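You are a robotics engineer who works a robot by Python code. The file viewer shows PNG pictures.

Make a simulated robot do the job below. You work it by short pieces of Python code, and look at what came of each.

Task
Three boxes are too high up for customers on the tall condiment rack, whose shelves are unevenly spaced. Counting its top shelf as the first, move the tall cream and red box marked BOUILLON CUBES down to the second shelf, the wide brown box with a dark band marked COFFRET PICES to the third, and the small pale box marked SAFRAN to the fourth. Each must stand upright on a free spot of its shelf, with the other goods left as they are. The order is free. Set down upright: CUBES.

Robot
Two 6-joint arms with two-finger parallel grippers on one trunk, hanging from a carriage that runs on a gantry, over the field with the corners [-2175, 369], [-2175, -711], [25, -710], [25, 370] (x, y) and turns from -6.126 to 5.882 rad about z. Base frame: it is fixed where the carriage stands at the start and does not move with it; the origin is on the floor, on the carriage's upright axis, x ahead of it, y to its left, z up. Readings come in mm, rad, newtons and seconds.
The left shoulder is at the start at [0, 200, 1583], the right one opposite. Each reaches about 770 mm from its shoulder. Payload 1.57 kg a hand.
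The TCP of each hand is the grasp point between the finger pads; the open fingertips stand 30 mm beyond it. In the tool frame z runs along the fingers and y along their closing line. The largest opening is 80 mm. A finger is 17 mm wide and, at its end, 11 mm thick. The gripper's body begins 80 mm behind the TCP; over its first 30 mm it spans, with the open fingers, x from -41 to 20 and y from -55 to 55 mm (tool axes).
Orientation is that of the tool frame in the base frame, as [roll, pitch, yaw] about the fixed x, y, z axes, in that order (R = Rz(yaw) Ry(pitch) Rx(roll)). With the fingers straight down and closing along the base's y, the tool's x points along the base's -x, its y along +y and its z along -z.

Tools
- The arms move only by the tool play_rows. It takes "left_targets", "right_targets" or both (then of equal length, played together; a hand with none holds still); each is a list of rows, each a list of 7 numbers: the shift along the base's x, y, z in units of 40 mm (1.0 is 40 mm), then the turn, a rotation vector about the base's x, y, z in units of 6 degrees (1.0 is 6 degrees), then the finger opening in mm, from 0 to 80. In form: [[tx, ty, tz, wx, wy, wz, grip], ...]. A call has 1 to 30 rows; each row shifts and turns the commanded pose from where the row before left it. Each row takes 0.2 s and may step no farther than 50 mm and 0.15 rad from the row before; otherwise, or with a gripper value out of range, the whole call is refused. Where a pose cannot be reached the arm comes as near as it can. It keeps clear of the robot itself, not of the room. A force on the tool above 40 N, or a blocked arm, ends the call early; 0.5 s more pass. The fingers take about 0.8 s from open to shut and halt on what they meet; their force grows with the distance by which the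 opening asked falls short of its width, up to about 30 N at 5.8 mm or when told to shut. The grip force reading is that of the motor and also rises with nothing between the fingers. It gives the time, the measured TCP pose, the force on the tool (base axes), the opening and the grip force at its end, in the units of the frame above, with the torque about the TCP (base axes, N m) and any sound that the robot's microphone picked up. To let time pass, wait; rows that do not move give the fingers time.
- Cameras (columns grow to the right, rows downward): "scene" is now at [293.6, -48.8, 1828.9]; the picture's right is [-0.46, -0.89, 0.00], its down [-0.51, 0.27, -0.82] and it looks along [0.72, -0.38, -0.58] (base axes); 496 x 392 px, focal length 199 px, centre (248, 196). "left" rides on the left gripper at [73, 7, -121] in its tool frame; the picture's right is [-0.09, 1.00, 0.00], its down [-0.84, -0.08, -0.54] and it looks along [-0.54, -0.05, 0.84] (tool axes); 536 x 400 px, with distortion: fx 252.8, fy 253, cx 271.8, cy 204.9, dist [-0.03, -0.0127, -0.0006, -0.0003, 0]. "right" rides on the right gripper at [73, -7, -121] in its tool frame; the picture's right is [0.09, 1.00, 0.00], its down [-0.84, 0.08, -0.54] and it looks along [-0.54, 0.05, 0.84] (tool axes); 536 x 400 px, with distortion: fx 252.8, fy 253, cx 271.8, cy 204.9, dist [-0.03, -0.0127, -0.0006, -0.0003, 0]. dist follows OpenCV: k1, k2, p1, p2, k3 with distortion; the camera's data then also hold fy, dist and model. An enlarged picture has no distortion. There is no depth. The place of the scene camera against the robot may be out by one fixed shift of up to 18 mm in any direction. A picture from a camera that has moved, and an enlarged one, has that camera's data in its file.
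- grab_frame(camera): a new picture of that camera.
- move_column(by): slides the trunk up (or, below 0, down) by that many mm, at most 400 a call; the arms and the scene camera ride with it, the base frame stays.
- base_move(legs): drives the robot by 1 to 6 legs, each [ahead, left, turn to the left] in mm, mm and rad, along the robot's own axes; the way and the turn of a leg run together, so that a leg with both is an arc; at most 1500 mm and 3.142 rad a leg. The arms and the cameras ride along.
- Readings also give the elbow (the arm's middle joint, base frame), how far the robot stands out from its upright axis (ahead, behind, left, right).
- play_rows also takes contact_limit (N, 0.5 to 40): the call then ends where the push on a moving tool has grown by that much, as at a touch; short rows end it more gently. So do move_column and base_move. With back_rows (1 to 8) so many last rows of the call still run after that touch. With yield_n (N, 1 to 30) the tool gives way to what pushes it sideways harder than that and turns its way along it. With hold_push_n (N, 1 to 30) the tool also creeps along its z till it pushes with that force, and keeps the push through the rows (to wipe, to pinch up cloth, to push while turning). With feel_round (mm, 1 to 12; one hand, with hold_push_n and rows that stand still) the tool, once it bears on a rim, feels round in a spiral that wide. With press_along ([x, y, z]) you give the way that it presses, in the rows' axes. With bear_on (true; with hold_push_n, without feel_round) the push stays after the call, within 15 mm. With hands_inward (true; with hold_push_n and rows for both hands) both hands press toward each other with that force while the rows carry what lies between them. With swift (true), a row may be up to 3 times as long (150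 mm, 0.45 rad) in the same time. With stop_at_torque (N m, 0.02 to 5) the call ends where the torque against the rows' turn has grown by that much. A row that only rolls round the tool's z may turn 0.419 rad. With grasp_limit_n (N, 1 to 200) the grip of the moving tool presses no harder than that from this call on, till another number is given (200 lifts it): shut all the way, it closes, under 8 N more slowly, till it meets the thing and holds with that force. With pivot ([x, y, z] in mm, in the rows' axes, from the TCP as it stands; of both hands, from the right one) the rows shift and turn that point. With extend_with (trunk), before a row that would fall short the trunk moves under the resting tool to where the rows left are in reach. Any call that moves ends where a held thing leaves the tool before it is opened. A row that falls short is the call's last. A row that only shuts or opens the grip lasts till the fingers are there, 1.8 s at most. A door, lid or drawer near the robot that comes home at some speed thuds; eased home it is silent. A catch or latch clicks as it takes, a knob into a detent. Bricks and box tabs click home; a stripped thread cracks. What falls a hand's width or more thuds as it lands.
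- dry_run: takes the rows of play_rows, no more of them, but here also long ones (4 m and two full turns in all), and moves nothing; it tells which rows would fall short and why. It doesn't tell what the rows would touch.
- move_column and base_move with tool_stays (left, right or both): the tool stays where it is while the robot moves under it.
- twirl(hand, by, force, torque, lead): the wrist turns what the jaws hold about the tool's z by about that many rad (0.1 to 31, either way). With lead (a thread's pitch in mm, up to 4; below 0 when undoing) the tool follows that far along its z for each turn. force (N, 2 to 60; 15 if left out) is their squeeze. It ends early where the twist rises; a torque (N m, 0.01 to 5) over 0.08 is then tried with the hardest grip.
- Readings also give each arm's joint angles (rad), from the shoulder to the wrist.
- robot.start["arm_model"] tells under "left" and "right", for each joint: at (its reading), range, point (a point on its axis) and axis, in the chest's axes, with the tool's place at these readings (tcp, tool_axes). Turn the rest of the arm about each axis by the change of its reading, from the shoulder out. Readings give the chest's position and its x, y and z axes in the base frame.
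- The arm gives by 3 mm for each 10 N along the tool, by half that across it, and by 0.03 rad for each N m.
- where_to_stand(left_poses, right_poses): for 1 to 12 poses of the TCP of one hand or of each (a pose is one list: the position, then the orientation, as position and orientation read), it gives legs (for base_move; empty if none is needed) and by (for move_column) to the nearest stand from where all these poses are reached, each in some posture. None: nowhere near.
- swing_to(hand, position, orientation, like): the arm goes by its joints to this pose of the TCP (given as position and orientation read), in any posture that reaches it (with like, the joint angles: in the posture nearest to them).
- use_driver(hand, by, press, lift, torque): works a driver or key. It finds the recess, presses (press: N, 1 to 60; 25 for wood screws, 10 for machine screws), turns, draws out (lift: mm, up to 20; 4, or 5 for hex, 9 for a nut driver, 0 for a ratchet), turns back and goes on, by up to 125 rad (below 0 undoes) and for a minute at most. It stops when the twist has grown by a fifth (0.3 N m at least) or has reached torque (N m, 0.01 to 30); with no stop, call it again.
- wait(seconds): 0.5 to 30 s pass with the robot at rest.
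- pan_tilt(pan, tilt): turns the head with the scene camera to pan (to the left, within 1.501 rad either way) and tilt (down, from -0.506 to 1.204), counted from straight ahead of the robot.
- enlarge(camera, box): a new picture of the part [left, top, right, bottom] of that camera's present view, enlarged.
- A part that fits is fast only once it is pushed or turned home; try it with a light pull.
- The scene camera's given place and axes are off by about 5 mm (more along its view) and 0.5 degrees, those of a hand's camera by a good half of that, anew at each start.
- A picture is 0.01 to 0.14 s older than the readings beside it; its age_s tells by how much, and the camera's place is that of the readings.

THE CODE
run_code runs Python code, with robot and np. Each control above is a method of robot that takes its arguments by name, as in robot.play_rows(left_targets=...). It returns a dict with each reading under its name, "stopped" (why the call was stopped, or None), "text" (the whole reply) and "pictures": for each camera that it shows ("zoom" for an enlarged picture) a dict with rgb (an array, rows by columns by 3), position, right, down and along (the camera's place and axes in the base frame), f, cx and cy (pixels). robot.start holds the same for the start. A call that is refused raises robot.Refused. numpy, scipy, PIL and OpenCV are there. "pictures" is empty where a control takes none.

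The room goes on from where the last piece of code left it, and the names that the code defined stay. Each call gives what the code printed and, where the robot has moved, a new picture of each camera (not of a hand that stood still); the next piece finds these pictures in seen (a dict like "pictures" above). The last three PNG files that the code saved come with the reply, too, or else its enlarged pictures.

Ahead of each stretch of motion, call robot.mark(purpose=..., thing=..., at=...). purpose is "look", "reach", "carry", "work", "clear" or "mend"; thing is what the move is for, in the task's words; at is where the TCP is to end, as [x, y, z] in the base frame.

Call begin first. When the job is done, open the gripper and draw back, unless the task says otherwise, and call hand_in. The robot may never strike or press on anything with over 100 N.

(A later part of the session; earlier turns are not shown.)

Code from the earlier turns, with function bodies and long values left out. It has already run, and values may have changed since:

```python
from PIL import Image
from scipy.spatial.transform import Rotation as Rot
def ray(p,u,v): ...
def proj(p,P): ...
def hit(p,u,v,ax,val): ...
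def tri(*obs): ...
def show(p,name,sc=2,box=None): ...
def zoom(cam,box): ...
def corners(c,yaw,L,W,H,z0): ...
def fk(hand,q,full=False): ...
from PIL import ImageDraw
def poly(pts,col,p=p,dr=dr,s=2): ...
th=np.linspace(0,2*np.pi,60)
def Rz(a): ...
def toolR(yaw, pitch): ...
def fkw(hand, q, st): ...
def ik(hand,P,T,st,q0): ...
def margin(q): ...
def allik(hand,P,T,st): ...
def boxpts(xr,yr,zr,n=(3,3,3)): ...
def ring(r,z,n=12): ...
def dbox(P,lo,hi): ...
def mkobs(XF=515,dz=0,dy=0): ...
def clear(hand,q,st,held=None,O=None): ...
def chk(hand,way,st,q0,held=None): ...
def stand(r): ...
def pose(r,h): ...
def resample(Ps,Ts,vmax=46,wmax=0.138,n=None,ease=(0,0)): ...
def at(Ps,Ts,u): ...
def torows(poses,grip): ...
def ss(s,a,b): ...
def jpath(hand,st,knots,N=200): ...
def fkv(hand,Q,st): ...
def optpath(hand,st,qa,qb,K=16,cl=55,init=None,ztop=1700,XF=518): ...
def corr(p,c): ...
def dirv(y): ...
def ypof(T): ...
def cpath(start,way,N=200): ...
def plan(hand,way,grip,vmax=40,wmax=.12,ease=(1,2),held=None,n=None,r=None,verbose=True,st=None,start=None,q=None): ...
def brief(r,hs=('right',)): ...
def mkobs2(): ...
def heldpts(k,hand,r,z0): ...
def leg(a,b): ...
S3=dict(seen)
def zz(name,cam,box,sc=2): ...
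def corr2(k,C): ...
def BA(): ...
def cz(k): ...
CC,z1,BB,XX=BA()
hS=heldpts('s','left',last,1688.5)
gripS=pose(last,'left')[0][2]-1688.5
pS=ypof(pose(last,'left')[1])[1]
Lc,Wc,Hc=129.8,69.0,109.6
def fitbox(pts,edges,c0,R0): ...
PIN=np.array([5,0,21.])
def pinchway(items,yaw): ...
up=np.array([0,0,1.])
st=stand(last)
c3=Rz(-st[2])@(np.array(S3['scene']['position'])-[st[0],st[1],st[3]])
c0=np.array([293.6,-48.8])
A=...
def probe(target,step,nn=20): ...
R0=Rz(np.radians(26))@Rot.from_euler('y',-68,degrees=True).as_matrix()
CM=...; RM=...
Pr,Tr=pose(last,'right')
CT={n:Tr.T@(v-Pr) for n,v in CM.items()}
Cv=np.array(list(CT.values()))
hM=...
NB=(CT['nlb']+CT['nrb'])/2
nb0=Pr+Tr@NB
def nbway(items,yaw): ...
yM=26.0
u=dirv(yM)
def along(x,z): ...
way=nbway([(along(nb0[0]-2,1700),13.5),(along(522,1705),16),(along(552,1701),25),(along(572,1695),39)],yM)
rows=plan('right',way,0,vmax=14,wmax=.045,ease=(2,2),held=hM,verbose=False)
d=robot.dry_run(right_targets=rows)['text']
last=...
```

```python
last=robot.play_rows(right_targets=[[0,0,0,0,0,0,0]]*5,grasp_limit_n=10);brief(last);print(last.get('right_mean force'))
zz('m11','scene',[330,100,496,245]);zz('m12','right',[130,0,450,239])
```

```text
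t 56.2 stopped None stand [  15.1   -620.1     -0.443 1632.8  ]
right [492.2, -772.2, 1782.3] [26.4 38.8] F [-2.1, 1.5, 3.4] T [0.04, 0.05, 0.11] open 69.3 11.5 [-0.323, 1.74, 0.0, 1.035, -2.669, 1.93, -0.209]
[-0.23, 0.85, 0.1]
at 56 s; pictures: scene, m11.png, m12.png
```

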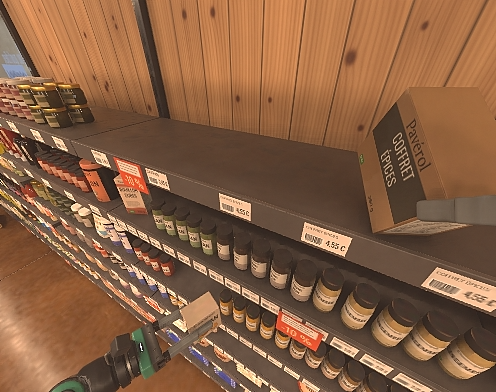

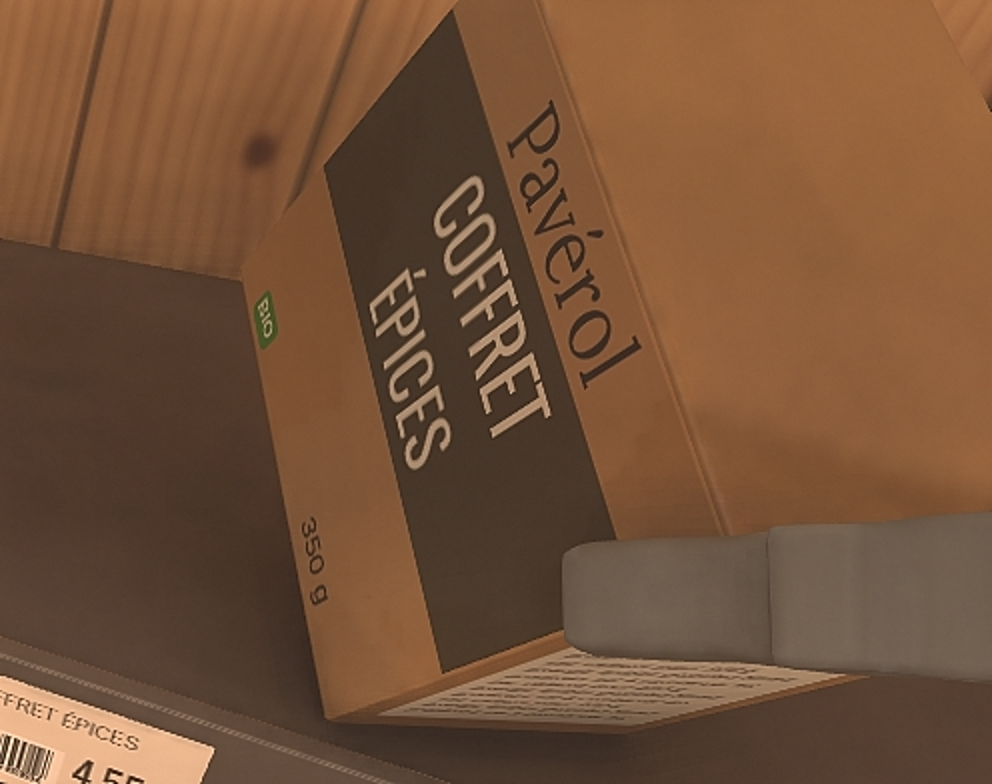

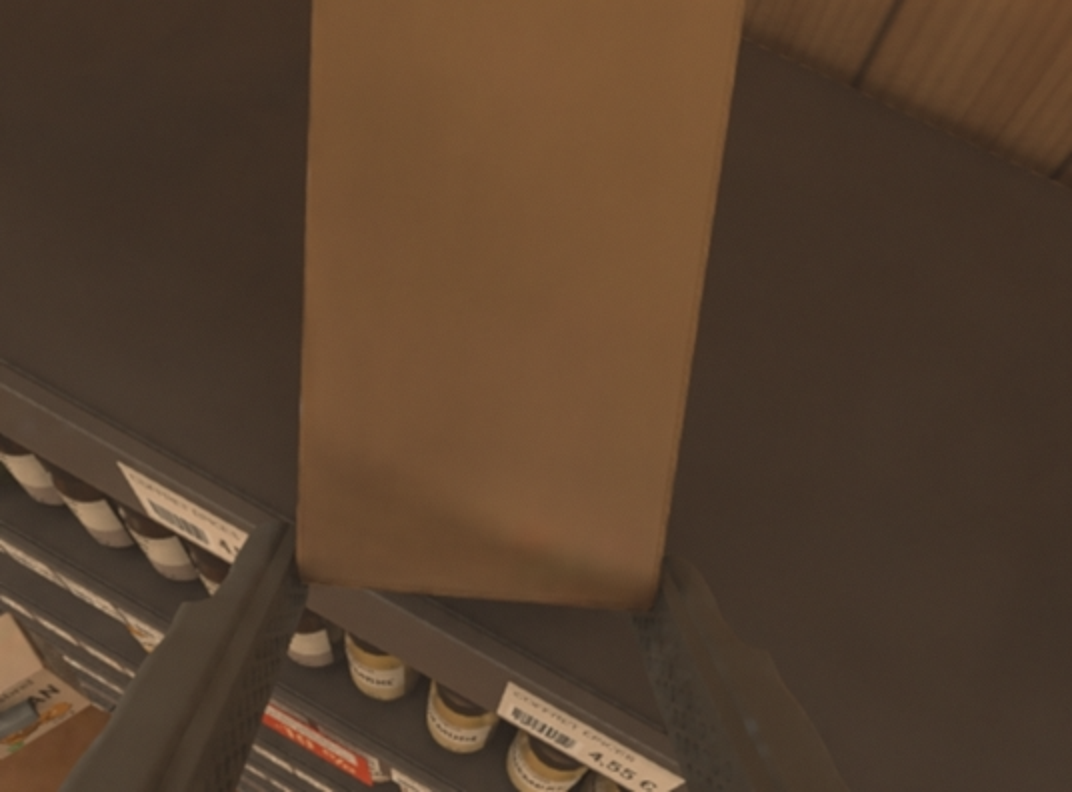

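```python
R0=Rz(np.radians(26))@Rot.from_euler('y',-33,degrees=True).as_matrix()
cM,RM,CM=fitbox([('m11','flb',(241,267)),('m11','nlb',(325,720)),('m11','nrb',(628,733)),('m12','nlt',(299,582)),('m12','nrt',(653,611))],
 [('m12','nlt','flt',(313,0)),('m12','nrt','frt',(744,0)),('m11','flb','flt',(455,8)),('m11','nrb','nrt',(868,679)),('m11','nlt','flt',(540,0))],[570,-740,1770],R0)
Pr,Tr=pose(last,'right');eul=Rot.from_matrix(RM).as_euler('ZYX',degrees=True);print(eul)
for n,v in CM.items(): print(n,v.round(1),(Tr.T@(v-Pr)).round(1))
E=(CM['nlb']+CM['nrb'])/2;pin=Pr+Tr@PIN;rel=RM.T@(pin-E);print(E,pin,rel)
a0=-eul[1];yM=ypof(Tr)[0];u=dirv(yM)
def pinat(al):
    a=np.radians(al);return u*(rel[0]*np.cos(a)-rel[2]*np.sin(a))+up*(rel[0]*np.sin(a)+rel[2]*np.cos(a))
items=[(pin+pinat(al)-pinat(a0)+u*6*(1-al/a0),np.interp(al,[0,a0],[20,38.8])) for al in np.linspace(a0,0,6)[1:]]
rows=plan('right',pinchway(items,yM),0,vmax=7,wmax=.035,ease=(2,2));print(len(rows))
print(robot.dry_run(right_targets=rows)['text'])
```

```text
res [ 1.  -0.7  0.4  1.6 -1.9 -0.4 -2.6  1.3  2.9  3.2  0.2 -6.3  4.7  1.4
  3.4]
[ 26.458 -33.953  -0.946]
nlb [ 543.2 -710.1 1687.3] [-28.1 -32.8 116.7]
nlt [ 487.6 -735.7 1778.2] [  4.3 -34.7  12.1]
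nrb [ 573.4 -772.1 1688.2] [-27.6  36.2 115.7]
nrt [ 517.8 -797.8 1779.1] [ 4.8 34.3 11. ]
flb [ 639.6 -662.1 1759.8] [ 95.9 -33.2 155.1]
flt [ 584.  -687.7 1850.7] [128.3 -35.1  50.5]
frb [ 669.8 -724.1 1760.7] [ 96.4  35.8 154.1]
frt [ 614.2 -749.8 1851.6] [128.8  33.9  49.4]
[ 558.303 -741.078 1687.738] [ 509.66  -763.531 1773.026] [  3.214  -0.091 100.668]
[ 494. -771. 1783.] 26 [-0.32  1.73  1.04 -2.66  1.92 -0.21] e0.0 m0.09 {}
[ 497. -770. 1785.] 26 [-0.32  1.72  1.05 -2.66  1.9  -0.21] e0.0 m0.11 {}
[ 502. -767. 1787.] 26 [-0.32  1.71  1.07 -2.65  1.87 -0.2 ] e0.0 m0.14 {}
[ 507. -765. 1788.] 26 [-0.33  1.7   1.08 -2.65  1.83 -0.2 ] e0.0 m0.17 {}
[ 513. -762. 1790.] 26 [-0.33  1.68  1.09 -2.64  1.8  -0.2 ] e0.0 m0.21 {}
[ 518. -759. 1791.] 26 [-0.33  1.67  1.1  -2.64  1.76 -0.2 ] e0.0 m0.22 {}
[ 524. -757. 1792.] 26 [-0.34  1.65  1.11 -2.64  1.72 -0.2 ] e0.0 m0.23 {}
[ 529. -754. 1792.] 26 [-0.34  1.63  1.12 -2.63  1.68 -0.2 ] e0.0 m0.23 {}
[ 535. -751. 1792.] 26 [-0.34  1.61  1.13 -2.63  1.64 -0.21] e0.0 m0.23 {}
[ 541. -748. 1792.] 26 [-0.35  1.59  1.14 -2.63  1.6  -0.21] e0.0 m0.23 {}
[ 545. -746. 1791.] 26 [-0.35  1.58  1.14 -2.63  1.57 -0.21] e0.0 m0.24 {}
[ 547. -745. 1791.] 26 [-0.35  1.57  1.15 -2.63  1.56 -0.22] e0.0 m0.24 {}
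12
every row is in reach
at 56 s; pictures: scene
```

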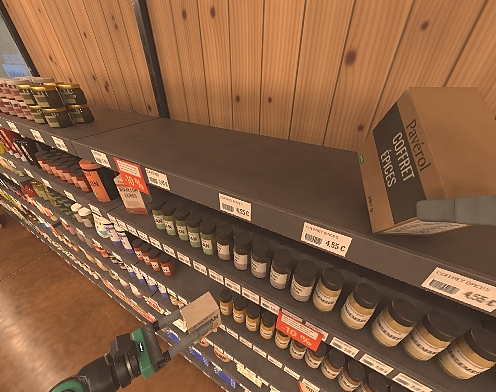

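```python
robot.mark(purpose='mend',thing='COFFRET EPICES box',at=[float(x) for x in plan.end[0]])
last=robot.play_rows(right_targets=rows+[[0,0,0,0,0,0,0]]*2);brief(last);print(last.get('right_mean force'))
zz('m13','scene',[335,110,496,245]);zz('m14','right',[130,0,450,239])
```

```text
t 59.1 stopped None stand [  15.    -620.1     -0.443 1632.7  ]
right [547.3, -745.5, 1790.1] [26.2 20.3] F [-0.4, 0.1, -2.8] T [-0.1, 0.16, -0.01] open 69.4 11.8 [-0.354, 1.574, 0.0, 1.143, -2.632, 1.555, -0.211]
[0.15, 0.21, -2.49]
at 59 s; pictures: scene, right, m13.png, m14.png
```

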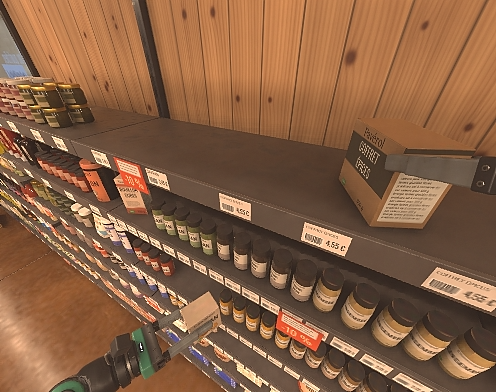

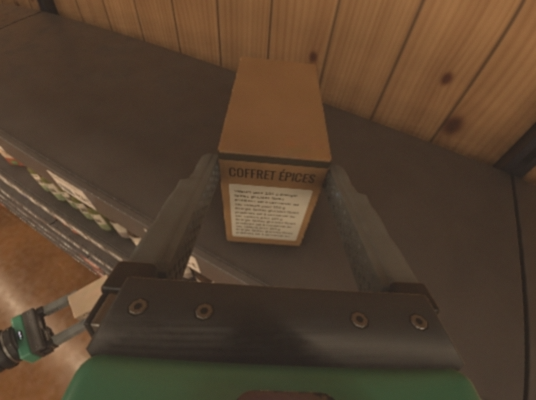

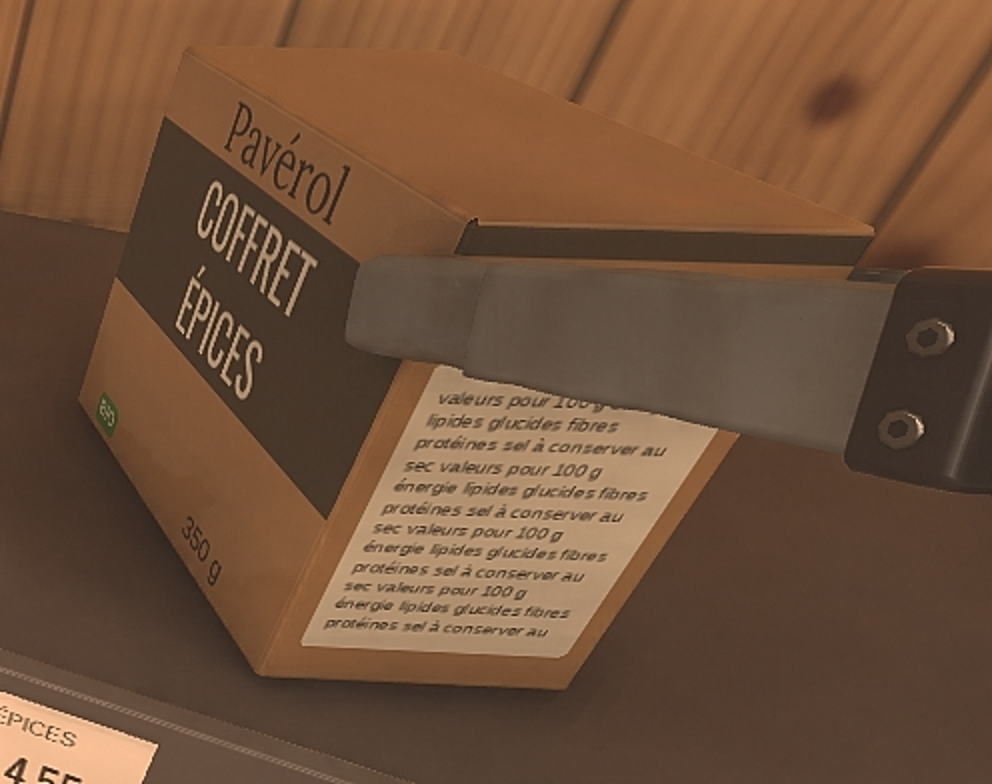

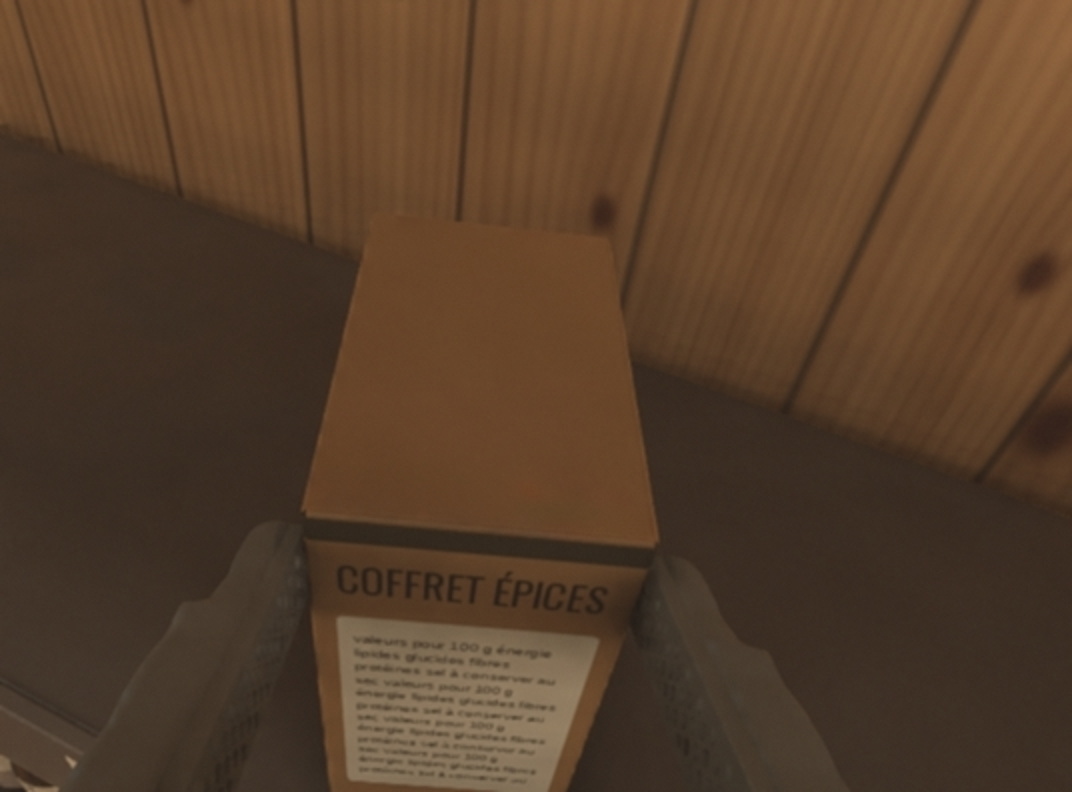

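```python
cM,RM,CM=fitbox([('m13','flb',(79,402)),('m13','nlb',(257,675)),('m13','nrb',(567,691)),('m13','nlt',(472,217)),('m13','nrt',(877,228)),('m13','flt',(186,46)),('m13','frt',(447,50)),
 ('m14','nlt',(302,509)),('m14','nrt',(659,541)),('m14','flt',(375,214)),('m14','frt',(609,236))],[],[620,-710,1745],Rz(np.radians(26)))
Pr,Tr=pose(last,'right');eul=Rot.from_matrix(RM).as_euler('ZYX',degrees=True);print(cM,eul)
for n,v in CM.items(): print(n,v.round(1),(Tr.T@(v-Pr)).round(1))
```

```text
res [-1.   0.1  0.5  2.6  0.1 -0.3  0.3  3.8  2.3  3.1 -2.2  1.8  0.   2.9
 -1.5 -4.1 -0.9 -3.2  0.7 -5.5  2.3 -1.6]
[ 626.878 -707.449 1742.979] [26.182  0.495  0.07 ]
nlb [ 553.  -705.3 1688.8] [-87.3 -33.3  56.5]
nlt [ 553.9 -705.  1798.4] [ 15.9 -33.5  19.4]
nrb [ 583.4 -767.2 1688.7] [-87.1  35.7  56.5]
nrt [ 584.3 -766.9 1798.3] [16.1 35.5 19.5]
flb [ 669.4 -648.  1687.7] [-43.3 -33.4 178.7]
flt [ 670.3 -647.7 1797.3] [ 59.8 -33.7 141.6]
frb [ 699.9 -709.9 1687.6] [-43.2  35.6 178.7]
frt [ 700.8 -709.6 1797.2] [ 60.   35.3 141.6]
at 59 s; pictures: none, as the robot has not moved
```

```python
yC=float(eul[0]);u=dirv(yC);gC=np.array([cM[0],cM[1],1688+68])-25*u
rows=[[0,0,-1/40,0,0,0,0],[0,0,0,0,0,0,80]]
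P,T=pose(last,'right')
rows+=plan('right',[(*gC,yC,6)],80,vmax=16,wmax=.06,ease=(1,1),start=(P-up,T))
rows+=[[0,0,0,0,0,0,80]]
robot.mark(purpose='mend',thing='COFFRET EPICES box',at=[float(x) for x in gC])
last=robot.play_rows(right_targets=rows);brief(last)
last=robot.play_rows(right_targets=[[0,0,0,0,0,0,0]]*2,grasp_limit_n=200);brief(last)
zz('m15','right',[130,30,450,269])
```

```text
[ 553. -743. 1786.] 26 [-0.36  1.55  1.15 -2.63  1.52 -0.22] e0.0 m0.23 {}
[ 564. -737. 1779.] 26 [-0.37  1.51  1.16 -2.63  1.43 -0.23] e0.0 m0.23 {}
[ 576. -732. 1773.] 26 [-0.38  1.47  1.15 -2.62  1.35 -0.25] e0.0 m0.24 {}
[ 587. -727. 1766.] 26 [-0.39  1.44  1.13 -2.61  1.25 -0.28] e0.0 m0.25 {}
[ 599. -721. 1759.] 26 [-0.4   1.41  1.1  -2.6   1.15 -0.31] e0.0 m0.27 {}
[ 604. -718. 1756.] 26 [-0.41  1.4   1.08 -2.59  1.1  -0.33] e0.0 m0.28 {}
t 61.4 stopped None stand [  15.1   -620.1     -0.443 1632.7  ]
right [604.2, -718.6, 1753.8] [26.5  5.7] F [0.4, -0.4, -0.1] T [0.02, 0.03, -0.01] open 79.6 0.0 [-0.407, 1.393, 0.0, 1.093, -2.581, 1.1, -0.333]
t 62.7 stopped None stand [  15.2   -620.1     -0.443 1632.7  ]
right [604.2, -718.4, 1753.9] [26.   5.7] F [-0.6, -0.3, 0.4] T [0.06, -0.17, -0.02] open 68.5 30.2 [-0.41, 1.391, 0.0, 1.098, -2.592, 1.1, -0.326]
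at 63 s; pictures: scene, right, m15.png
```

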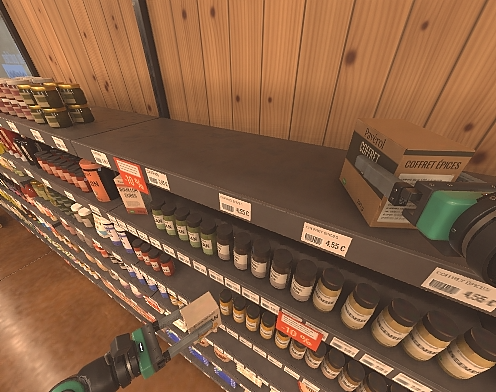

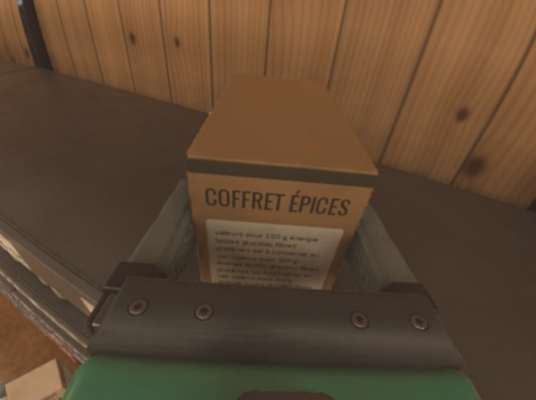

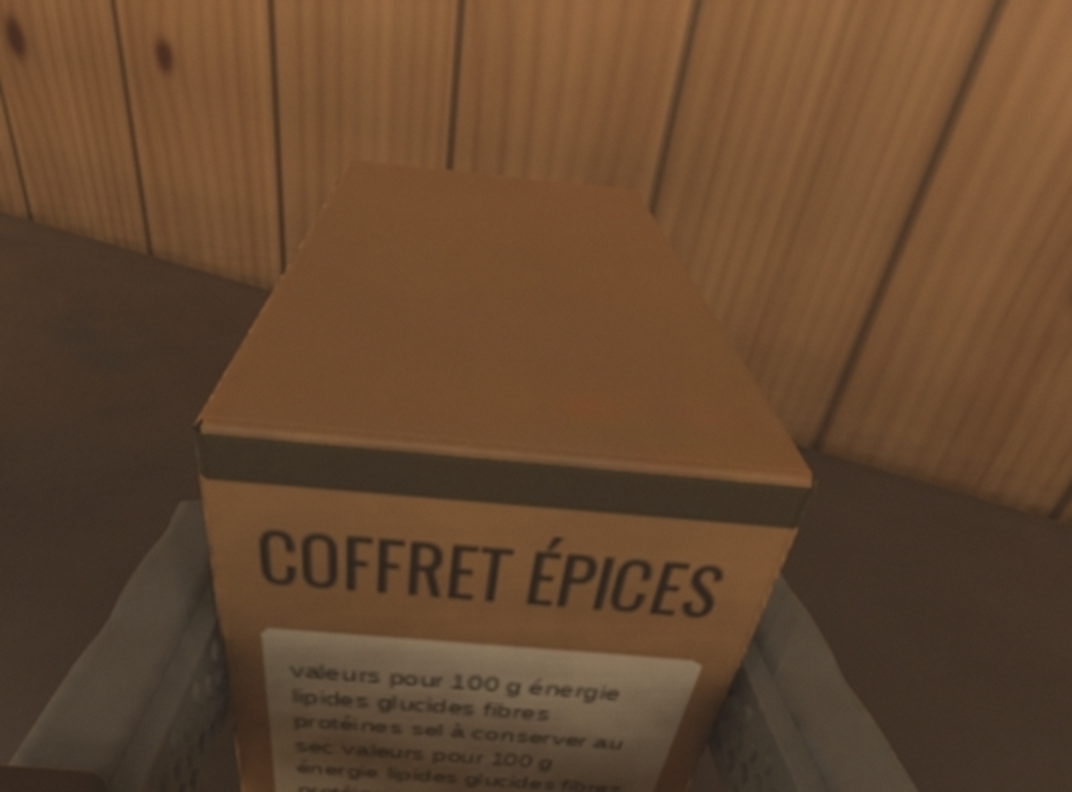

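```python
P,T=pose(last,'right');gripC=P[2]-1688;pC=ypof(T)[1]
BB['c']=np.array([cM[0],cM[1],np.radians(yC),Lc,Wc,Hc]);hC=heldpts('c','right',last,1688)
rows=plan('right',[(*(P+14*up-3*u),26,pC),(*(P+26*up-22*u),26,pC)],0,vmax=12,ease=(1,1),held=hC,verbose=False)
robot.mark(purpose='carry',thing='COFFRET EPICES box',at=[600,-280,1217])
last=robot.play_rows(right_targets=rows+[[0,0,0,0,0,0,0]]*2);brief(last);print(last.get('right_mean force'))
zz('m16','right',[130,30,450,269]);zz('m17','scene',[320,90,496,235])
```

```text
t 64.2 stopped None stand [  15.    -620.1     -0.443 1632.7  ]
right [586.5, -727.2, 1780.8] [26.   5.7] F [-0.5, -0.6, -3.9] T [-0.02, 0.11, -0.03] open 68.5 29.9 [-0.386, 1.424, 0.0, 1.166, -2.588, 1.19, -0.281]
[-0.33, -0.07, -4.08]
at 64 s; pictures: scene, right, m16.png, m17.png
```

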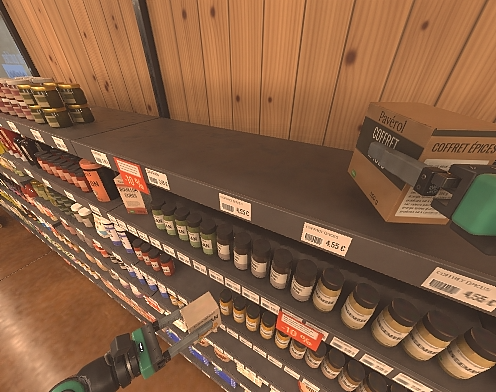

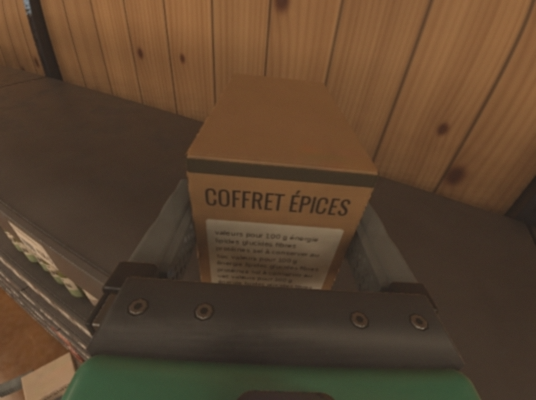

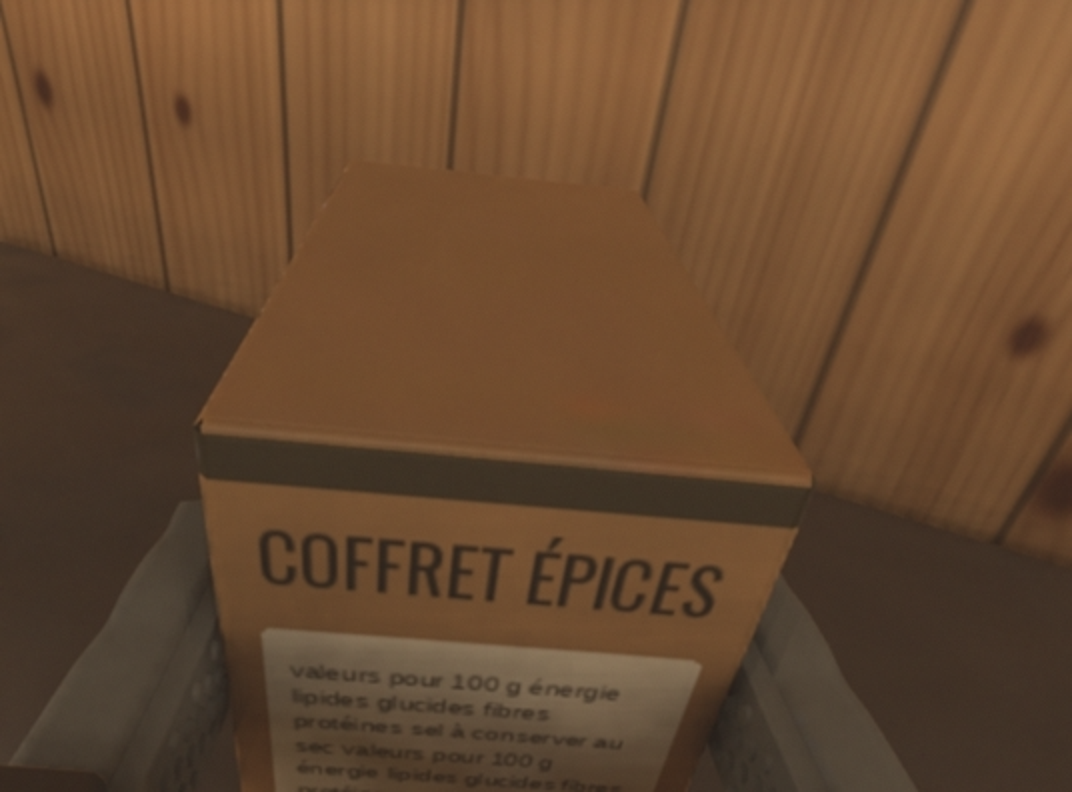

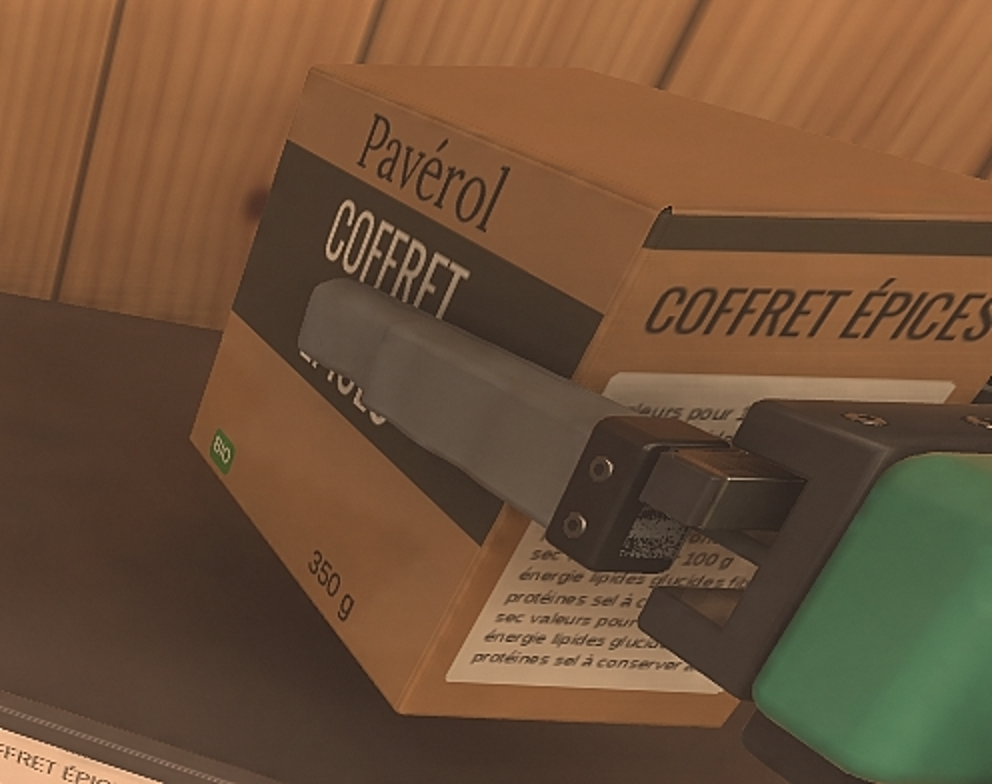

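```python
rows=plan('right',[(490,-780,1783,28,pC),(398,-845,1783,32,pC)],0,vmax=30,ease=(0,1),held=hC)
d=robot.dry_run(right_targets=rows)['text'];print(d)
if d.startswith('every'):
    last=robot.play_rows(right_targets=rows,contact_limit=5);brief(last)
    zz('m18','right',[130,30,450,269])
```

```text
[ 560. -740. 1782.] 26 [-0.35  1.37  1.35 -2.57  1.31 -0.23] e0.0 m0.29 {'held': (28, 's1')}
[ 534. -754. 1782.] 27 [-0.31  1.33  1.49 -2.53  1.41 -0.18] e0.0 m0.33 {'held': (28, 's1')}
[ 508. -769. 1783.] 28 [-0.26  1.3   1.61 -2.48  1.49 -0.14] e0.0 m0.39 {'held': (29, 's1')}
[ 483. -785. 1783.] 28 [-0.19  1.28  1.72 -2.41  1.56 -0.1 ] e0.0 m0.44 {'held': (29, 's1')}
[ 458. -801. 1783.] 29 [-0.13  1.27  1.8  -2.32  1.62 -0.06] e0.0 m0.39 {'held': (29, 's1')}
[ 433. -818. 1783.] 30 [-0.05  1.26  1.87 -2.22  1.66 -0.02] e0.0 m0.35 {'held': (29, 's1')}
[ 410. -836. 1783.] 31 [ 0.04  1.25  1.91 -2.11  1.68  0.02] e0.0 m0.32 {'held': (34, 's1')}
[ 398. -845. 1783.] 32 [ 0.09  1.25  1.93 -2.05  1.69  0.03] e0.0 m0.32 {}
every row is in reach
t 73.6 stopped None stand [  15.    -620.      -0.443 1632.7  ]
right [396.3, -843.9, 1784.3] [32.2  5.7] F [1.1, 0.5, -3.3] T [-0.07, 0.05, 0.0] open 68.5 30.0 [0.091, 1.257, 0.0, 1.934, -2.04, 1.693, 0.047]
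at 74 s; pictures: scene, right, m18.png
```

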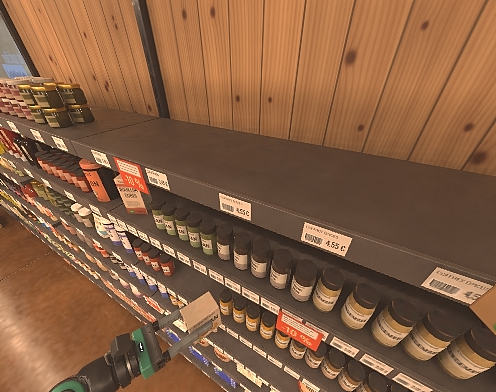

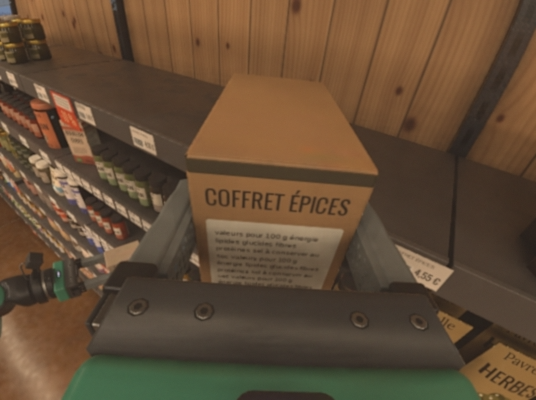

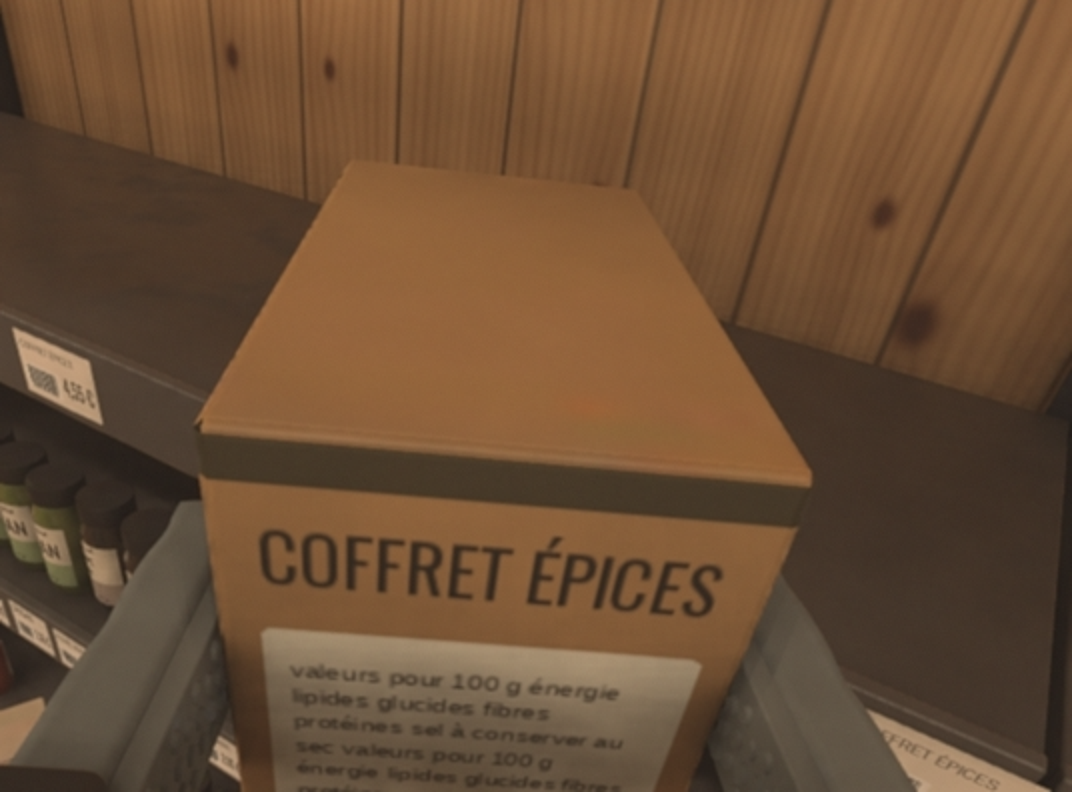

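```python
rows=plan('right',[(388,-840,1740,30,pC),(385,-822,1640,26,pC)],0,vmax=32,ease=(2,2),held=hC)
last=robot.play_rows(right_targets=rows);brief(last)
robot.mark(purpose='carry',thing='SAFRAN box',at=[583,-500,951])
if last['stopped'] is None:
    last=robot.move_column(by=-400);brief(last,('left','right'))
```

```text
[ 394. -843. 1775.] 32 [ 0.09  1.22  1.97 -2.05  1.69  0.05] e0.0 m0.31 {}
[ 390. -842. 1756.] 31 [ 0.08  1.16  2.05 -2.07  1.7   0.06] e0.0 m0.31 {}
[ 387. -838. 1727.] 29 [ 0.07  1.06  2.14 -2.11  1.7   0.05] e0.0 m0.31 {}
[ 386. -834. 1698.] 28 [ 0.05  0.95  2.21 -2.16  1.68  0.02] e0.0 m0.32 {}
[ 385. -828. 1669.] 27 [ 0.03  0.85  2.28 -2.2   1.66 -0.02] e0.0 m0.29 {}
[ 385. -824. 1650.] 26 [ 0.01  0.77  2.31 -2.24  1.63 -0.05] e0.0 m0.26 {}
[ 385. -822. 1640.] 26 [-0.    0.74  2.32 -2.25  1.62 -0.06] e0.0 m0.24 {}
t 75.5 stopped None stand [  15.    -620.      -0.443 1632.7  ]
right [384.9, -825.5, 1641.1] [26.2  5.7] F [-0.2, -0.3, -3.8] T [-0.06, 0.1, 0.0] open 68.5 29.9 [0.01, 0.737, 0.0, 2.316, -2.238, 1.614, -0.068]
t 81.0 stopped None stand [  15.9   -620.3     -0.443 1232.2  ]
left [430.2, -445.5, 974.8] [-23.1   6. ] F [0.8, 0.5, -1.6] T [0.0, 0.01, -0.01] open 48.9 19.6 [1.031, -0.38, 0.0, 2.344, -1.92, 1.093, -1.058]
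right [384.1, -824.9, 1241.6] [26.1  5.5] F [0.2, -0.1, -3.9] T [-0.08, 0.04, -0.02] open 68.5 29.7 [0.009, 0.74, 0.0, 2.32, -2.238, 1.616, -0.065]
at 81 s; pictures: scene, right, left
```

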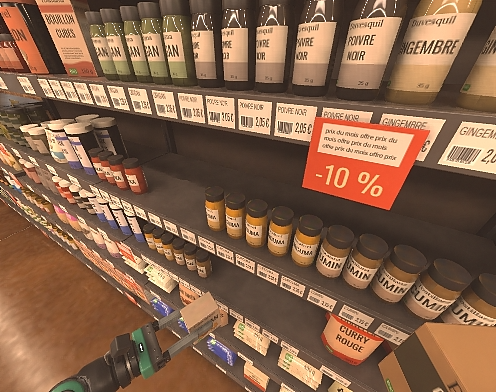

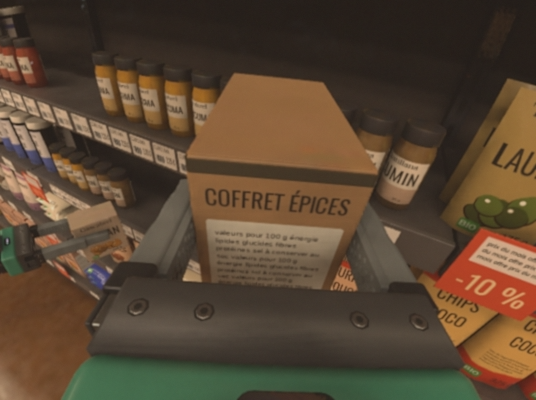

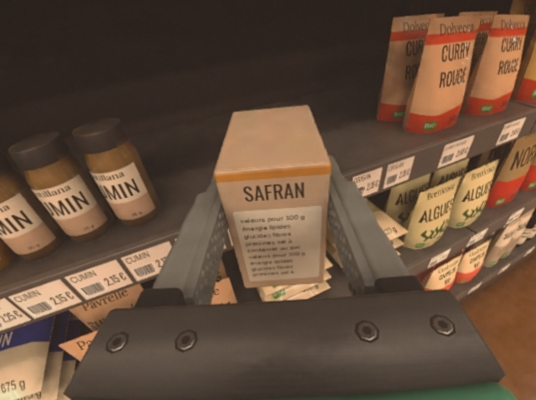

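```python
zz('p4','left',[0,110,268,330]);zz('p4s','scene',[80,130,280,288])
p=cz('p4');im=Image.open('p4.png').convert('RGB');dr=ImageDraw.Draw(im)
for z,col in((894,'red'),):
    for x in(524,534): poly([[x,y,z] for y in(-250,-450)],col,p,dr)
poly([[578+22*np.cos(t),-345+22*np.sin(t),894] for t in th],'yellow',p,dr);im.save('p4.png')
p=cz('p4s');im=Image.open('p4s.png').convert('RGB');dr=ImageDraw.Draw(im)
for z in(894,1150): poly([[524,y,z] for y in(100,-600)],'red',p,dr)
for c in([577,-140],[572,-428]): poly([[c[0]+22*np.cos(t),c[1]+22*np.sin(t),1150] for t in th],'yellow',p,dr)
im.save('p4s.png')
rows=plan('left',[(500,-472,970,-23,pS),(583,-505,894+gripS+9,-22,pS)],0,vmax=30,ease=(2,2),held=hS)
```

```text
[ 439. -449.  974.] -23 [ 0.98 -0.36  2.33 -1.95  1.05 -1.03] e0.0 m0.23 {}
[ 456. -455.  973.] -23 [ 0.9  -0.32  2.3  -2.01  0.98 -0.98] e0.0 m0.26 {'held': (25, 's4')}
[ 482. -465.  972.] -23 [ 0.79 -0.25  2.24 -2.1   0.9  -0.91] e0.0 m0.32 {'held': (22, 's4')}
[ 507. -475.  969.] -23 [ 0.7  -0.18  2.17 -2.17  0.83 -0.86] e0.0 m0.39 {'held': (20, 's4')}
[ 533. -485.  966.] -23 [ 0.63 -0.11  2.09 -2.24  0.77 -0.81] e0.0 m0.47 {'held': (17, 's4')}
[ 558. -495.  963.] -22 [ 0.56 -0.04  2.   -2.29  0.71 -0.77] e0.0 m0.56 {'held': (13, 's4')}
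[ 575. -502.  960.] -22 [ 0.53  0.01  1.94 -2.32  0.67 -0.75] e0.0 m0.54 {'body': (34, 's4'), 'held': (10, 's4')}
[ 583. -505.  959.] -22 [ 0.51  0.03  1.9  -2.34  0.65 -0.74] e0.0 m0.52 {'body': (33, 's4'), 'held': (9, 's4')}
at 81 s; pictures: p4.png, p4s.png
```

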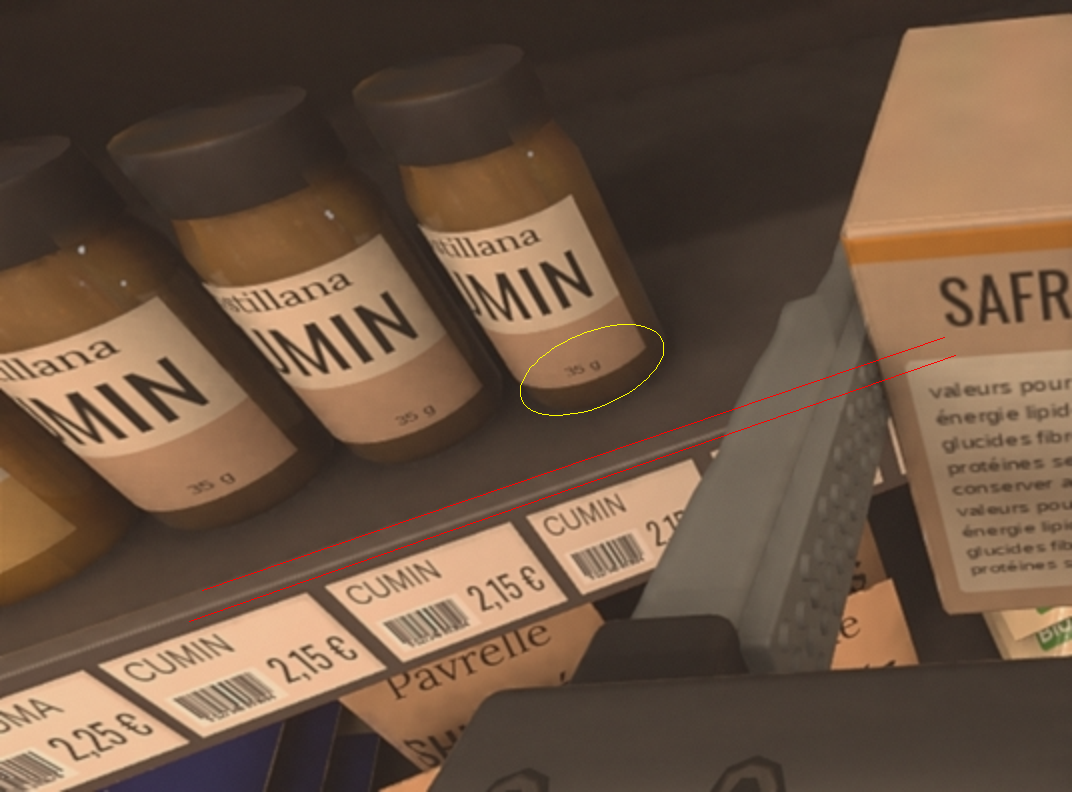

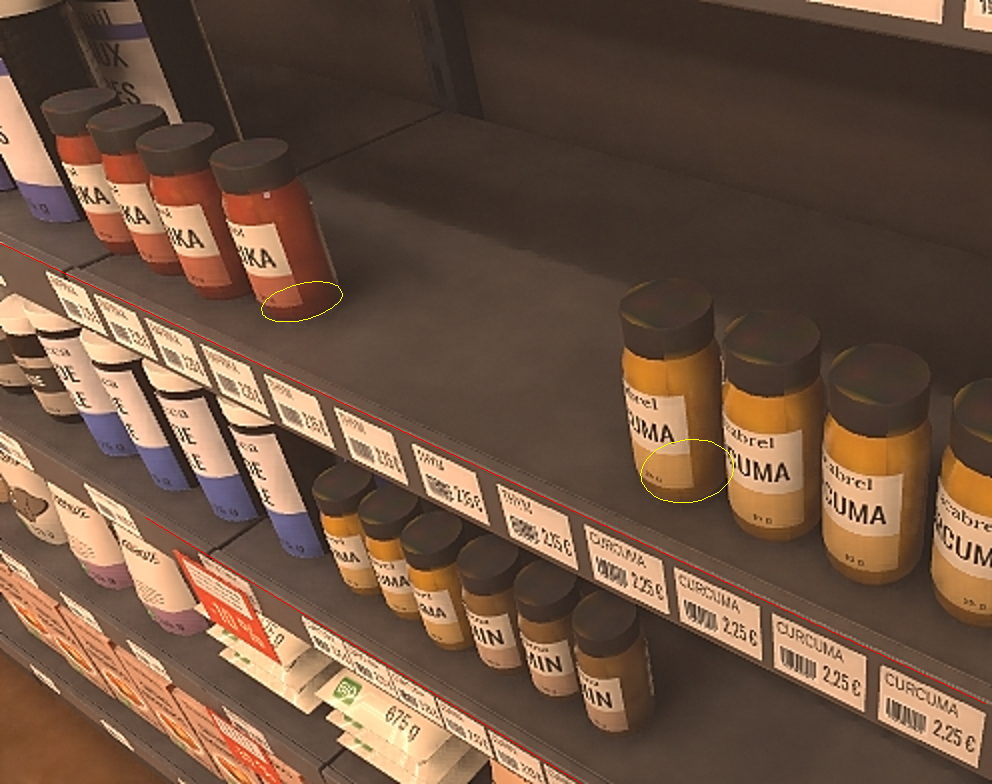

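```python
rows=plan('left',[(500,-472,971,-23,pS),(583,-505,895+gripS+9,-22,6.2)],0,vmax=30,ease=(2,2),held=hS,verbose=False)
d=robot.dry_run(left_targets=rows)['text'];print(d)
if d.startswith('every'):
    robot.mark(purpose='carry',thing='SAFRAN box',at=[583,-505,951])
    last=robot.play_rows(left_targets=rows);brief(last,('left',))
    if last['stopped'] is None:
        last=robot.play_rows(left_targets=[[0,0,-3/40,0,0,0,0]]+[[0,0,-1.5/40,0,0,0,0]]*9,contact_limit=3);brief(last,('left',))
```

```text
every row is in reach
t 83.1 stopped None stand [  15.9   -620.3     -0.443 1232.1  ]
left [582.4, -505.0, 959.0] [-22.1   6.2] F [0.6, -0.5, -1.6] T [0.01, 0.02, -0.03] open 48.9 19.4 [0.511, 0.035, 0.0, 1.901, -2.334, 0.649, -0.747]
t 85.3 stopped stopped in row 9 (left hand): the force on the tool changed by as much as was asked; the commanded pose now lies on the row's line, as far along as the tool got stand [  16.    -620.4     -0.443 1232.1  ]
left [584.7, -505.2, 949.3] [-22.1   6.2] F [0.6, 0.3, 1.4] T [0.01, -0.03, 0.05] open 48.9 19.9 [0.513, 0.03, 0.0, 1.862, -2.29, 0.621, -0.803]
  | stopped in row 9 (left hand): the force on the tool changed by as much as was asked; the commanded pose now lies on the row's line, as far along as the tool got
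at 85 s; pictures: scene, left
```

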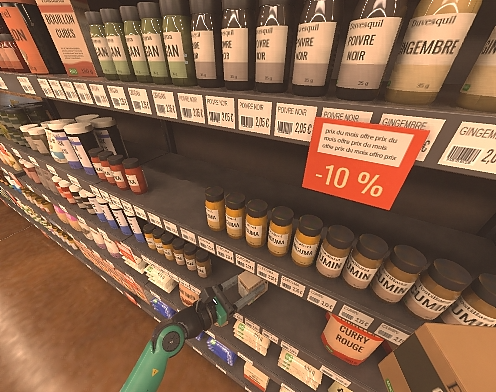

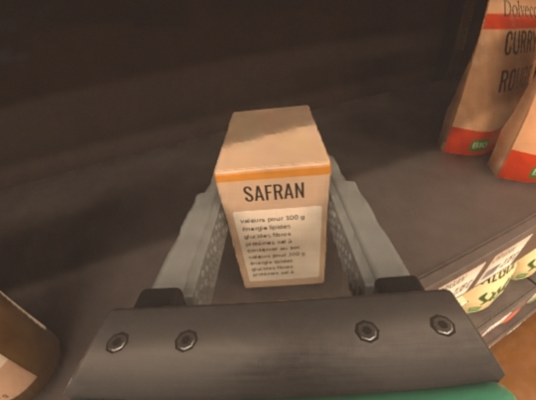

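```python
P,T=pose(last,'left');a=dirv(-22.1)
rows=[[0,0,0,0,0,0,80]]+plan('left',[(*(P-65*a+[0,0,4]),-22.1,6.2),(425,-440,965,-22.5,6.2)],80,vmax=38,ease=(2,1))
robot.mark(purpose='clear',thing='SAFRAN box',at=[425,-440,965])
last=robot.play_rows(left_targets=rows);brief(last,('left',))
zz('dn2','scene',[195,235,325,338])
```

```text
[ 575. -501.  950.] -22 [ 0.53  0.    1.9  -2.28  0.64 -0.81] e0.0 m0.58 {'body': (24, 's4')}
[ 556. -493.  951.] -22 [ 0.57 -0.06  1.97 -2.25  0.67 -0.83] e0.0 m0.59 {}
[ 526. -482.  953.] -22 [ 0.64 -0.14  2.07 -2.19  0.73 -0.88] e0.0 m0.50 {}
[ 497. -470.  956.] -22 [ 0.72 -0.23  2.15 -2.12  0.8  -0.94] e0.0 m0.41 {}
[ 468. -458.  959.] -22 [ 0.84 -0.3   2.23 -2.03  0.9  -1.01] e0.0 m0.34 {}
[ 439. -446.  963.] -22 [ 0.99 -0.37  2.29 -1.93  1.03 -1.08] e0.0 m0.27 {}
[ 425. -440.  965.] -23 [ 1.08 -0.4   2.32 -1.89  1.11 -1.12] e0.0 m0.24 {}
t 87.7 stopped None stand [  16.    -620.3     -0.443 1232.1  ]
left [423.9, -439.8, 965.3] [-22.4   6.4] F [0.3, 0.0, -0.1] T [0.01, 0.02, 0.0] open 80.1 0.1 [1.077, -0.403, 0.0, 2.327, -1.89, 1.112, -1.114]
at 88 s; pictures: scene, left, dn2.png
```

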